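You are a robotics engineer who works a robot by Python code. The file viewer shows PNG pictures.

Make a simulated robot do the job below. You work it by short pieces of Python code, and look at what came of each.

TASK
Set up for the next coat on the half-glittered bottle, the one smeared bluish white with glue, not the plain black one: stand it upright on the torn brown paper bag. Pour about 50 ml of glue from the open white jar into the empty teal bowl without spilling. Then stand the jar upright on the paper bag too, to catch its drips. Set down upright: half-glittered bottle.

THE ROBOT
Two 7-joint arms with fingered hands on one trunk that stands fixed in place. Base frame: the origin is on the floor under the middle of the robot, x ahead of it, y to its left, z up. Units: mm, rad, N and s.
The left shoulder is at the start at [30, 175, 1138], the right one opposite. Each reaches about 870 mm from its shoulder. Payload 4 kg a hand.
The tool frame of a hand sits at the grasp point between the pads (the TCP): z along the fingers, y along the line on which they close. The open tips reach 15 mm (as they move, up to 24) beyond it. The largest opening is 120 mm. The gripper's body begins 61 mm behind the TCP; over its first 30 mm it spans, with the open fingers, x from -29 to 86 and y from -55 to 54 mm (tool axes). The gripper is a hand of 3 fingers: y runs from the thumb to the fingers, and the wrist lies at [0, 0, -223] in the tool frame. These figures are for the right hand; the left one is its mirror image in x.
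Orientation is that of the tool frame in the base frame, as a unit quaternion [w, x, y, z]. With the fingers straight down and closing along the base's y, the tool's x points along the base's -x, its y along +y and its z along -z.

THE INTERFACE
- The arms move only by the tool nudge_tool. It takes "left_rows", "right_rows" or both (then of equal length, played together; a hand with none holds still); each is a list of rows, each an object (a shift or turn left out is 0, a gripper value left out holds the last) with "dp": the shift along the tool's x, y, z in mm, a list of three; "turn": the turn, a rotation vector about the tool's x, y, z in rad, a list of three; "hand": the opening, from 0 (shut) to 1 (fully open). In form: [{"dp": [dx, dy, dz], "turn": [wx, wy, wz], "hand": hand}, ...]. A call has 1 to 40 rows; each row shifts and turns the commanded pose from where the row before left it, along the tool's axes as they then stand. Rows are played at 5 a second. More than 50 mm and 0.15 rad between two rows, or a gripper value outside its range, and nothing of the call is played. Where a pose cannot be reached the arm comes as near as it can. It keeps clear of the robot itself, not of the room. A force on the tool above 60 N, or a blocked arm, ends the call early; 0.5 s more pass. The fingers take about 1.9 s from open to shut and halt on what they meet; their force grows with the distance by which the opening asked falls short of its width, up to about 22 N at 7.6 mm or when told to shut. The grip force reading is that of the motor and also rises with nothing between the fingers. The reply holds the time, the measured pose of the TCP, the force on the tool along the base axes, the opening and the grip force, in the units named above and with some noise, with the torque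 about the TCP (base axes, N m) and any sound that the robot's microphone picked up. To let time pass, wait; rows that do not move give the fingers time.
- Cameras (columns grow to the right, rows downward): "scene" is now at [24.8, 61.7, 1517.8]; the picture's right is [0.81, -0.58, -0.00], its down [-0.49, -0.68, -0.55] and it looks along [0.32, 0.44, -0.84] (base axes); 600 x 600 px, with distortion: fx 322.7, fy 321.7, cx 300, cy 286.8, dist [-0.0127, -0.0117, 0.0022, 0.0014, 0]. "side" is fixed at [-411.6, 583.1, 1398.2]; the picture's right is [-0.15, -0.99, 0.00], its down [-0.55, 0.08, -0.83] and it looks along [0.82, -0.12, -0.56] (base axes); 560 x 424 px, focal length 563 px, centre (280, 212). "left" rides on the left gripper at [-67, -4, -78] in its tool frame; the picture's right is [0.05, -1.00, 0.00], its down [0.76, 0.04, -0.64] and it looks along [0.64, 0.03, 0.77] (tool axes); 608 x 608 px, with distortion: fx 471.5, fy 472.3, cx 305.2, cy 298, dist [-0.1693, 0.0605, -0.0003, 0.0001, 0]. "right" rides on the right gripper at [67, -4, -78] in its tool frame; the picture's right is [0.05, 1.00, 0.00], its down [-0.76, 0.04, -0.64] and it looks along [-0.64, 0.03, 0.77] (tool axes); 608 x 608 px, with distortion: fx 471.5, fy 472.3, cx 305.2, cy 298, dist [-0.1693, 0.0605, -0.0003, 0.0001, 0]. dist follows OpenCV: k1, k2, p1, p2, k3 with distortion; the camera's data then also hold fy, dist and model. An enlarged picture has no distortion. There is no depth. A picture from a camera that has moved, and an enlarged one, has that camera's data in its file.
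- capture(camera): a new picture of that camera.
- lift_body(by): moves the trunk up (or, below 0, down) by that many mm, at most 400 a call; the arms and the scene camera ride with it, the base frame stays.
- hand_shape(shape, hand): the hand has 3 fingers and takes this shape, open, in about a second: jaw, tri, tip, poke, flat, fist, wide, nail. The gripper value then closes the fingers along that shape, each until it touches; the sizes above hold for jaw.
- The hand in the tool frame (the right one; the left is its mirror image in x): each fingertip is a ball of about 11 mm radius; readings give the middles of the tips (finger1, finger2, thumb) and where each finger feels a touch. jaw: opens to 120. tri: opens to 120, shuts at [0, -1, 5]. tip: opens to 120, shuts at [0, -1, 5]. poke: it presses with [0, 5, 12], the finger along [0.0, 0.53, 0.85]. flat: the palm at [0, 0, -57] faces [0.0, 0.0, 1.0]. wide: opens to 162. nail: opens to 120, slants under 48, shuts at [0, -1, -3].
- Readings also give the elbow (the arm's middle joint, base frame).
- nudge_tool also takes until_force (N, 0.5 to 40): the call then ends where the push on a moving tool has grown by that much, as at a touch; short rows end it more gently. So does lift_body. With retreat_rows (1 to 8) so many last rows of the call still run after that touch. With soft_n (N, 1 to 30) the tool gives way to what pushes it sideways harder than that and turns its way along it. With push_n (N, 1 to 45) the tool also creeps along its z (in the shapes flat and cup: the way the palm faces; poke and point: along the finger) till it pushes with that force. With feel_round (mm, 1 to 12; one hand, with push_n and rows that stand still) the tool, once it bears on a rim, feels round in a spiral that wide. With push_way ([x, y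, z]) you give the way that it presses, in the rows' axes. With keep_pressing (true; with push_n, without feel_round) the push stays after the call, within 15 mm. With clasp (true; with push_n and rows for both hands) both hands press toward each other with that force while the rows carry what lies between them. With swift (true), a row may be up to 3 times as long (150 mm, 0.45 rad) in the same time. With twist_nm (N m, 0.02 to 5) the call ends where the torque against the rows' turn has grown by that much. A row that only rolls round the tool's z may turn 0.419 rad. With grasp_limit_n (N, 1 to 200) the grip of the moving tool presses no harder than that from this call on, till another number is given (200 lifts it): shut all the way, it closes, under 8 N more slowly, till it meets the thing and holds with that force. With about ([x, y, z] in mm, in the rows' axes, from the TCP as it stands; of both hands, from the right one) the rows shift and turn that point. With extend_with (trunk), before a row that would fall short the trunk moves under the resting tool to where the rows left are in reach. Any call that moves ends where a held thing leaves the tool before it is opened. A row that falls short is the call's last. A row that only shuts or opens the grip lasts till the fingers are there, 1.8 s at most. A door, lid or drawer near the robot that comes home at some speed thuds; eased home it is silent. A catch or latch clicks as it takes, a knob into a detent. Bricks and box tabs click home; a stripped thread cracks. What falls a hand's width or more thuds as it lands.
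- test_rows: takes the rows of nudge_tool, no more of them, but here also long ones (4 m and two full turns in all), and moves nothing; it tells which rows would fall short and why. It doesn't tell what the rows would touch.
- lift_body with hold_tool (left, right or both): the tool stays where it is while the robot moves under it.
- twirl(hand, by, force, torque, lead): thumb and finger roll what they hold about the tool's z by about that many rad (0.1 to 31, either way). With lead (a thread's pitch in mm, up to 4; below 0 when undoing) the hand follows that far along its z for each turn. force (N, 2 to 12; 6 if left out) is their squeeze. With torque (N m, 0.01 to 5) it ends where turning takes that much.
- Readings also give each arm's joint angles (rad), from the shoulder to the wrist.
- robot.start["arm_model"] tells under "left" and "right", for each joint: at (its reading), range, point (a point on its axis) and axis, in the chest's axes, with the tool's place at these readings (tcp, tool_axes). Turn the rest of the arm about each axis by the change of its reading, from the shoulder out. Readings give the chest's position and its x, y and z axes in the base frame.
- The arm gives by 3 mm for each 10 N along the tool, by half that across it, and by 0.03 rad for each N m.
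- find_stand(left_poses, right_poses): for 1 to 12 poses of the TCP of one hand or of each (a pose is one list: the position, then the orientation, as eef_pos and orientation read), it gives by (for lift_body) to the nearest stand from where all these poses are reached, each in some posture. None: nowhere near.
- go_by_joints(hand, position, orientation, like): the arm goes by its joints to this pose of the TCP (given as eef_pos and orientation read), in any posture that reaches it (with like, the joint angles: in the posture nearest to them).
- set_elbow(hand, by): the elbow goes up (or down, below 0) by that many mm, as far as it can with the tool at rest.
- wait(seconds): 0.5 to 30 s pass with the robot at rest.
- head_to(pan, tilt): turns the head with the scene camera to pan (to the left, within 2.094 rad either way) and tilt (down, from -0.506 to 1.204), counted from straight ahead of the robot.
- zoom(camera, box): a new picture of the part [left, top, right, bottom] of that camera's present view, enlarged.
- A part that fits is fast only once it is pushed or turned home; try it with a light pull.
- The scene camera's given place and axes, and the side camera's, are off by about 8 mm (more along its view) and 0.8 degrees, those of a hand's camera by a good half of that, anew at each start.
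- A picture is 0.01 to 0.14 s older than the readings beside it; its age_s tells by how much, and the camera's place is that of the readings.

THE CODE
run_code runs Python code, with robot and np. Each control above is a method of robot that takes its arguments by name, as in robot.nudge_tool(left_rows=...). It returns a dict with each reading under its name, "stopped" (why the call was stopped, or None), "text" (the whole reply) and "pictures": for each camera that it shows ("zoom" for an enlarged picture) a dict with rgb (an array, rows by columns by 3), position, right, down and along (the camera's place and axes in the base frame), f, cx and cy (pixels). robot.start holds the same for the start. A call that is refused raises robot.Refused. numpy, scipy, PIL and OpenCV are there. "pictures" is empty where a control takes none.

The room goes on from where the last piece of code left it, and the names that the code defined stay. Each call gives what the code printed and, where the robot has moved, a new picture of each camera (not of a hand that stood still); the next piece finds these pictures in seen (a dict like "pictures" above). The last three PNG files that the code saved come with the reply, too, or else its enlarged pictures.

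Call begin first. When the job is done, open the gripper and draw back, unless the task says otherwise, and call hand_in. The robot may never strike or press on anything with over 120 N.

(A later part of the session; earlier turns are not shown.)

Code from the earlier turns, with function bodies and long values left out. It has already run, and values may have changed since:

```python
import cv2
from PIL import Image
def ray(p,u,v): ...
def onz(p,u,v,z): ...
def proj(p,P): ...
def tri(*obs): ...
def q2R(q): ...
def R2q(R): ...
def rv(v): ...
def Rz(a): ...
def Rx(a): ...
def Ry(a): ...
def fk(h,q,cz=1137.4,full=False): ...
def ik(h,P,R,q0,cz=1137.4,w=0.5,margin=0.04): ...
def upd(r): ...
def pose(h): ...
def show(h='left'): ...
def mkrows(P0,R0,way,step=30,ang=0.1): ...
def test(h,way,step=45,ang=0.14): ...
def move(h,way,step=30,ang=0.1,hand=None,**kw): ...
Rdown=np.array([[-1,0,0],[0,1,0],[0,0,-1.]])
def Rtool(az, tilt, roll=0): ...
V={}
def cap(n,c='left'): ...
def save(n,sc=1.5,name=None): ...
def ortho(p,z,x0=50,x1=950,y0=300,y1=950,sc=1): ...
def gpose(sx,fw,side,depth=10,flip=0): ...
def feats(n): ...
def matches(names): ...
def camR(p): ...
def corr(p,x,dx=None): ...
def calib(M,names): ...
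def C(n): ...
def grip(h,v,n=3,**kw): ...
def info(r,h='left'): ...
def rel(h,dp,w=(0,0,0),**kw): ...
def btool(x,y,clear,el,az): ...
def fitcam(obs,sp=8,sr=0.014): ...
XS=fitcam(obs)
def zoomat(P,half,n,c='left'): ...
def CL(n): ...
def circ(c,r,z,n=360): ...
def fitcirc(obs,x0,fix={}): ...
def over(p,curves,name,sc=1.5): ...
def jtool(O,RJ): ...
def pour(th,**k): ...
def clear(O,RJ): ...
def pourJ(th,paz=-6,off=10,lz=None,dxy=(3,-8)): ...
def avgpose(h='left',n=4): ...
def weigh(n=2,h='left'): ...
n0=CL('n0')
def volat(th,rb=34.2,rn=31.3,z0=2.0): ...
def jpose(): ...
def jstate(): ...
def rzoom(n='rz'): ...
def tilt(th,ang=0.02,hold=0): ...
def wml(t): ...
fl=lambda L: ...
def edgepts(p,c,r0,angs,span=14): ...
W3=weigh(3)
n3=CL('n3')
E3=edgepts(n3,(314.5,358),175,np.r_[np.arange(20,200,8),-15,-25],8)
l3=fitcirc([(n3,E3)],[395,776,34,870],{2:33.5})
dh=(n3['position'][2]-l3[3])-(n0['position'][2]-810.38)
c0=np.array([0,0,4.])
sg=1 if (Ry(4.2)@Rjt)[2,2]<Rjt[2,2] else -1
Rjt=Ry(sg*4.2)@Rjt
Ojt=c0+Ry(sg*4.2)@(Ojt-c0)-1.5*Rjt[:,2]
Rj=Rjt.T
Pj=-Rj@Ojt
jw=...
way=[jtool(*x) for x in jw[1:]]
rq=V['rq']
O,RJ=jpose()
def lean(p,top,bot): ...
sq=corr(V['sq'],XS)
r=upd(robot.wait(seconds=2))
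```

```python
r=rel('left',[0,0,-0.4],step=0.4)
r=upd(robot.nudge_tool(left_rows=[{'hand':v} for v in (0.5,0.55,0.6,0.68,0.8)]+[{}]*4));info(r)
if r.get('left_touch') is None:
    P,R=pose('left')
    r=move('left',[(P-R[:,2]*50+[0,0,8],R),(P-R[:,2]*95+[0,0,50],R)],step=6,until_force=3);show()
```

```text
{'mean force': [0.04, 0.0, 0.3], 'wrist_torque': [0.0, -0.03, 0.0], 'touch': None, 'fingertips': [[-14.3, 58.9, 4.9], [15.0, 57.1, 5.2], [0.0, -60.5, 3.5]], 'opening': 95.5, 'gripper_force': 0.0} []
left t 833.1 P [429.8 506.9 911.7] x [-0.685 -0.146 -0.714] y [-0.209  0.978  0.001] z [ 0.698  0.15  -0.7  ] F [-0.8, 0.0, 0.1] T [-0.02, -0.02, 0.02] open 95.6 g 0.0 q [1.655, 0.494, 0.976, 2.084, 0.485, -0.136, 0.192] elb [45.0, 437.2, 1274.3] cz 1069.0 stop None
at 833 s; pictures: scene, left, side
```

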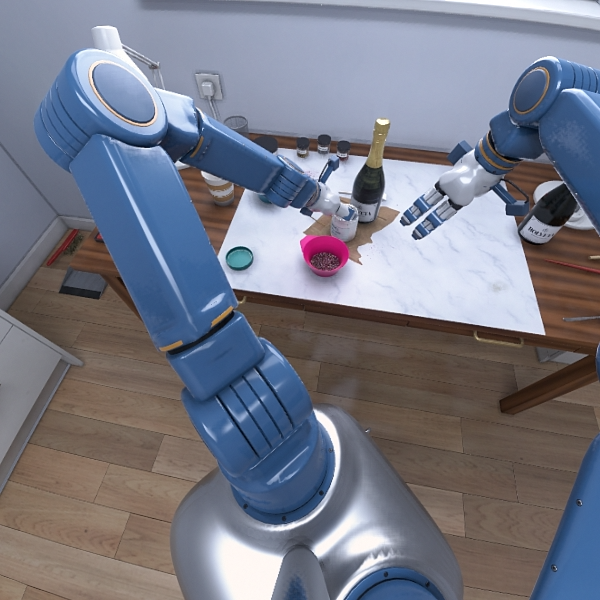

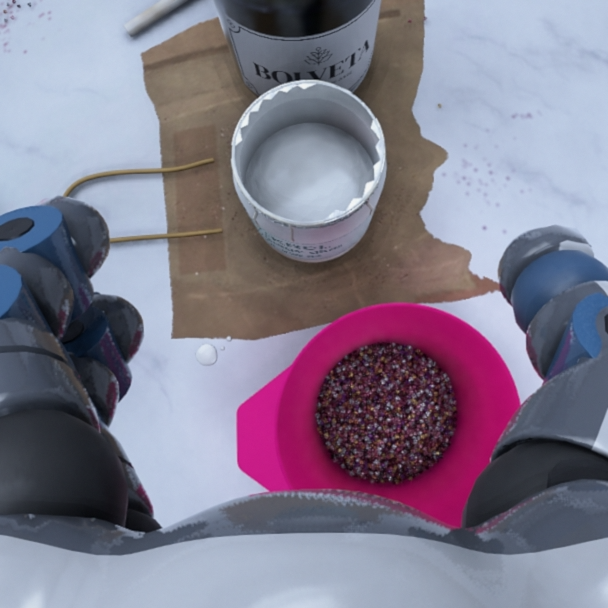

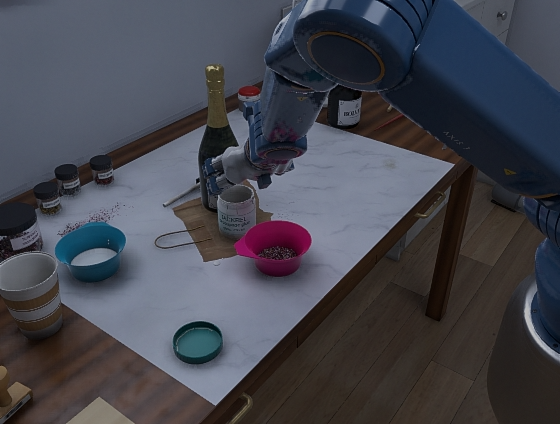

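```python
r=move('left',[([390,560,990],Rtool(30,50)),([400,720,980],Rtool(55,50))],step=20,hand=1.0);avgpose(n=2);cap('fin1');save('fin1',1.3)
V['fz']=zoomat([414.5,782,765],130,'fz');save('fz',1)
r=move('right',[([440,100,1070],Rz(60)@Rdown)],step=20);show('right')
r=move('left',[([330,600,1060],Rtool(45,50)),([330,480,1090],Rtool(35,50))],step=20);show()
r=upd(robot.wait(seconds=5));print([l for l in r['text'].split('\n') if 'sound' in l])
V['fs']=robot.zoom(camera='side',box=[20,50,340,292])['pictures']['zoom'];save('fs',1.6)
fz=CL('fz');ang=np.arange(0,360,15)
g=fz['rgb'][:,:,0].astype(float)-0.6*fz['rgb'][:,:,2];m=(g>20).astype(np.uint8);n_,lab=cv2.connectedComponents(m);cn=max(cv2.findContours((lab==lab[304,304]).astype(np.uint8),0,1)[0],key=len)[::12,0]
print('glue circle',fitcirc([(fz,[tuple(x) for x in cn])],[414,782,40,762],{3:761.5}))
```

```text
right t 840.0 P [ 437.7  100.3 1068.8] x [-0.498 -0.867 -0.002] y [-0.867  0.498 -0.001] z [ 0.002  0.001 -1.   ] F [-0.3, 0.1, -0.1] T [-0.01, 0.0, -0.01] open 119.7 g 0.0 q [-0.438, 0.726, 0.403, 1.384, -0.524, 1.37, -1.656] elb [249.4, -140.6, 1323.1] cz 1068.9 stop None
left t 843.6 P [ 330.   479.4 1089.4] x [-0.522 -0.377 -0.765] y [-0.583  0.813 -0.003] z [ 0.623  0.444 -0.644] F [0.4, -0.9, 0.3] T [-0.02, -0.01, 0.01] open 119.0 g 0.0 q [0.918, -0.358, 0.166, 2.367, -0.131, 0.03, 1.456] elb [-14.0, 222.4, 1397.9] cz 1068.4 stop None
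[]
[414.289 782.168  41.164 761.5  ] rms 0.11
glue circle [414.289 782.168  41.164 761.5  ]
at 849 s; pictures: scene, right, left, side, fin1.png, fz.png, fs.png
```

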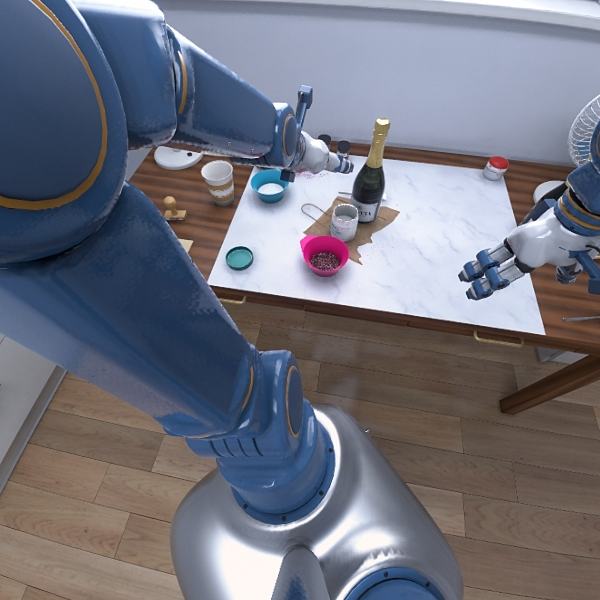

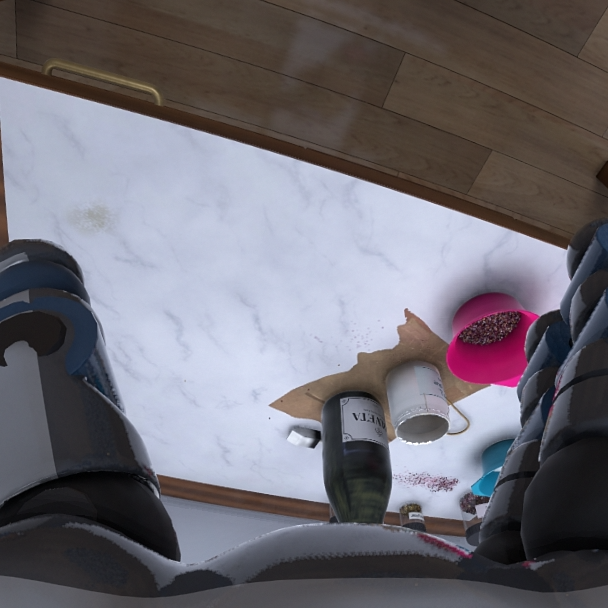

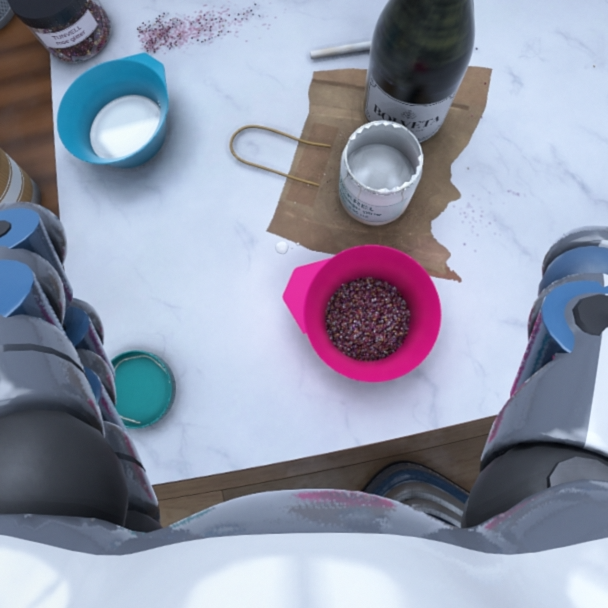

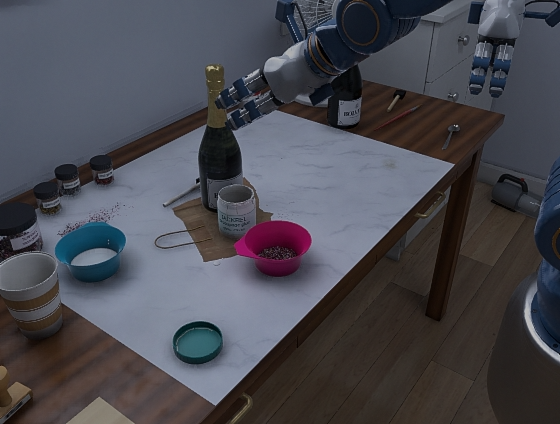

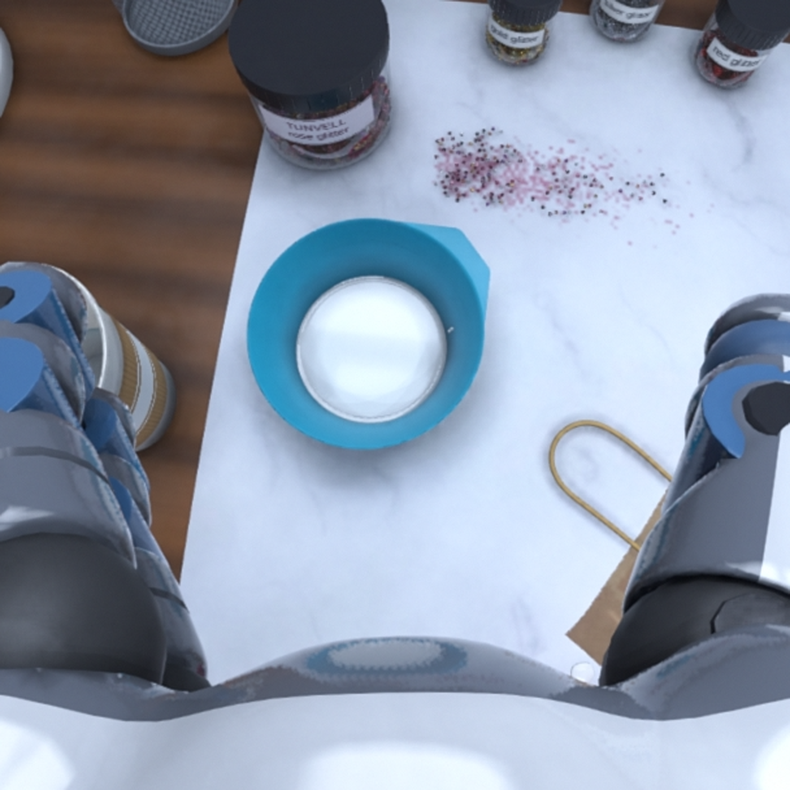

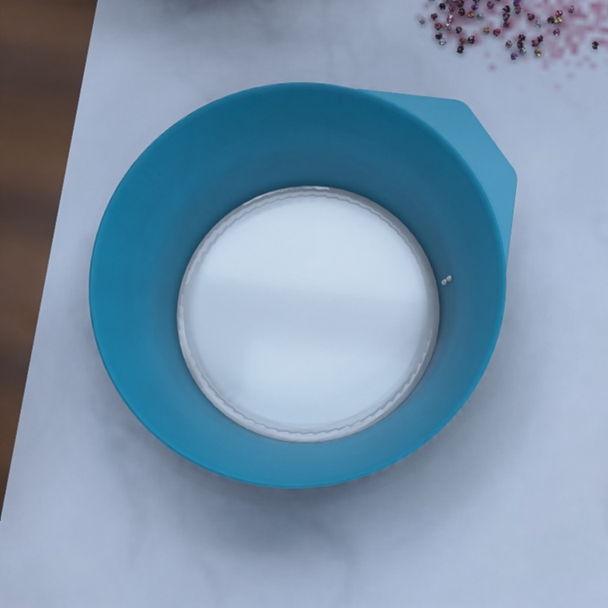

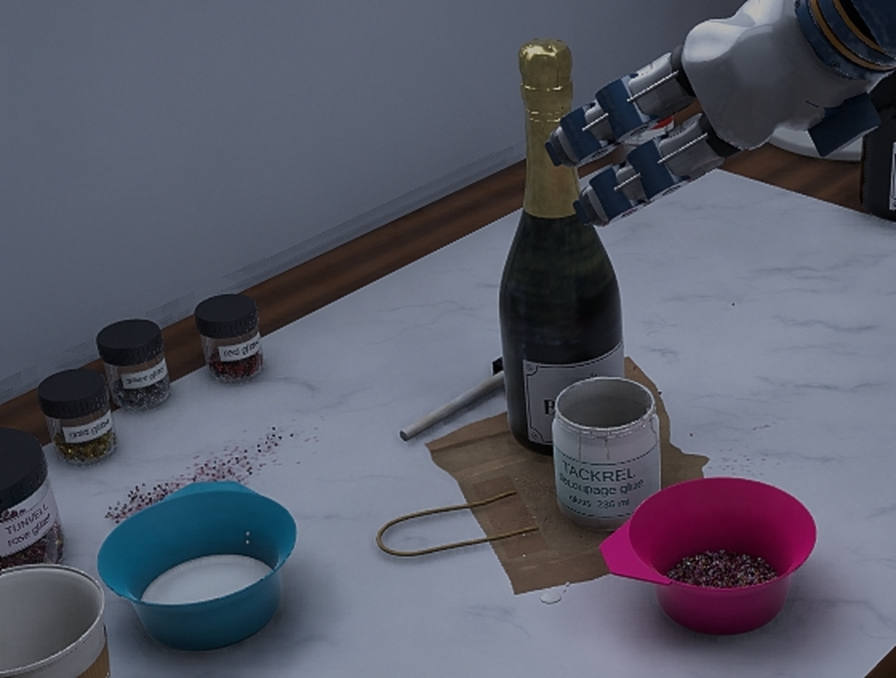

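Request:
hand_in()

```text
Handed in.
```

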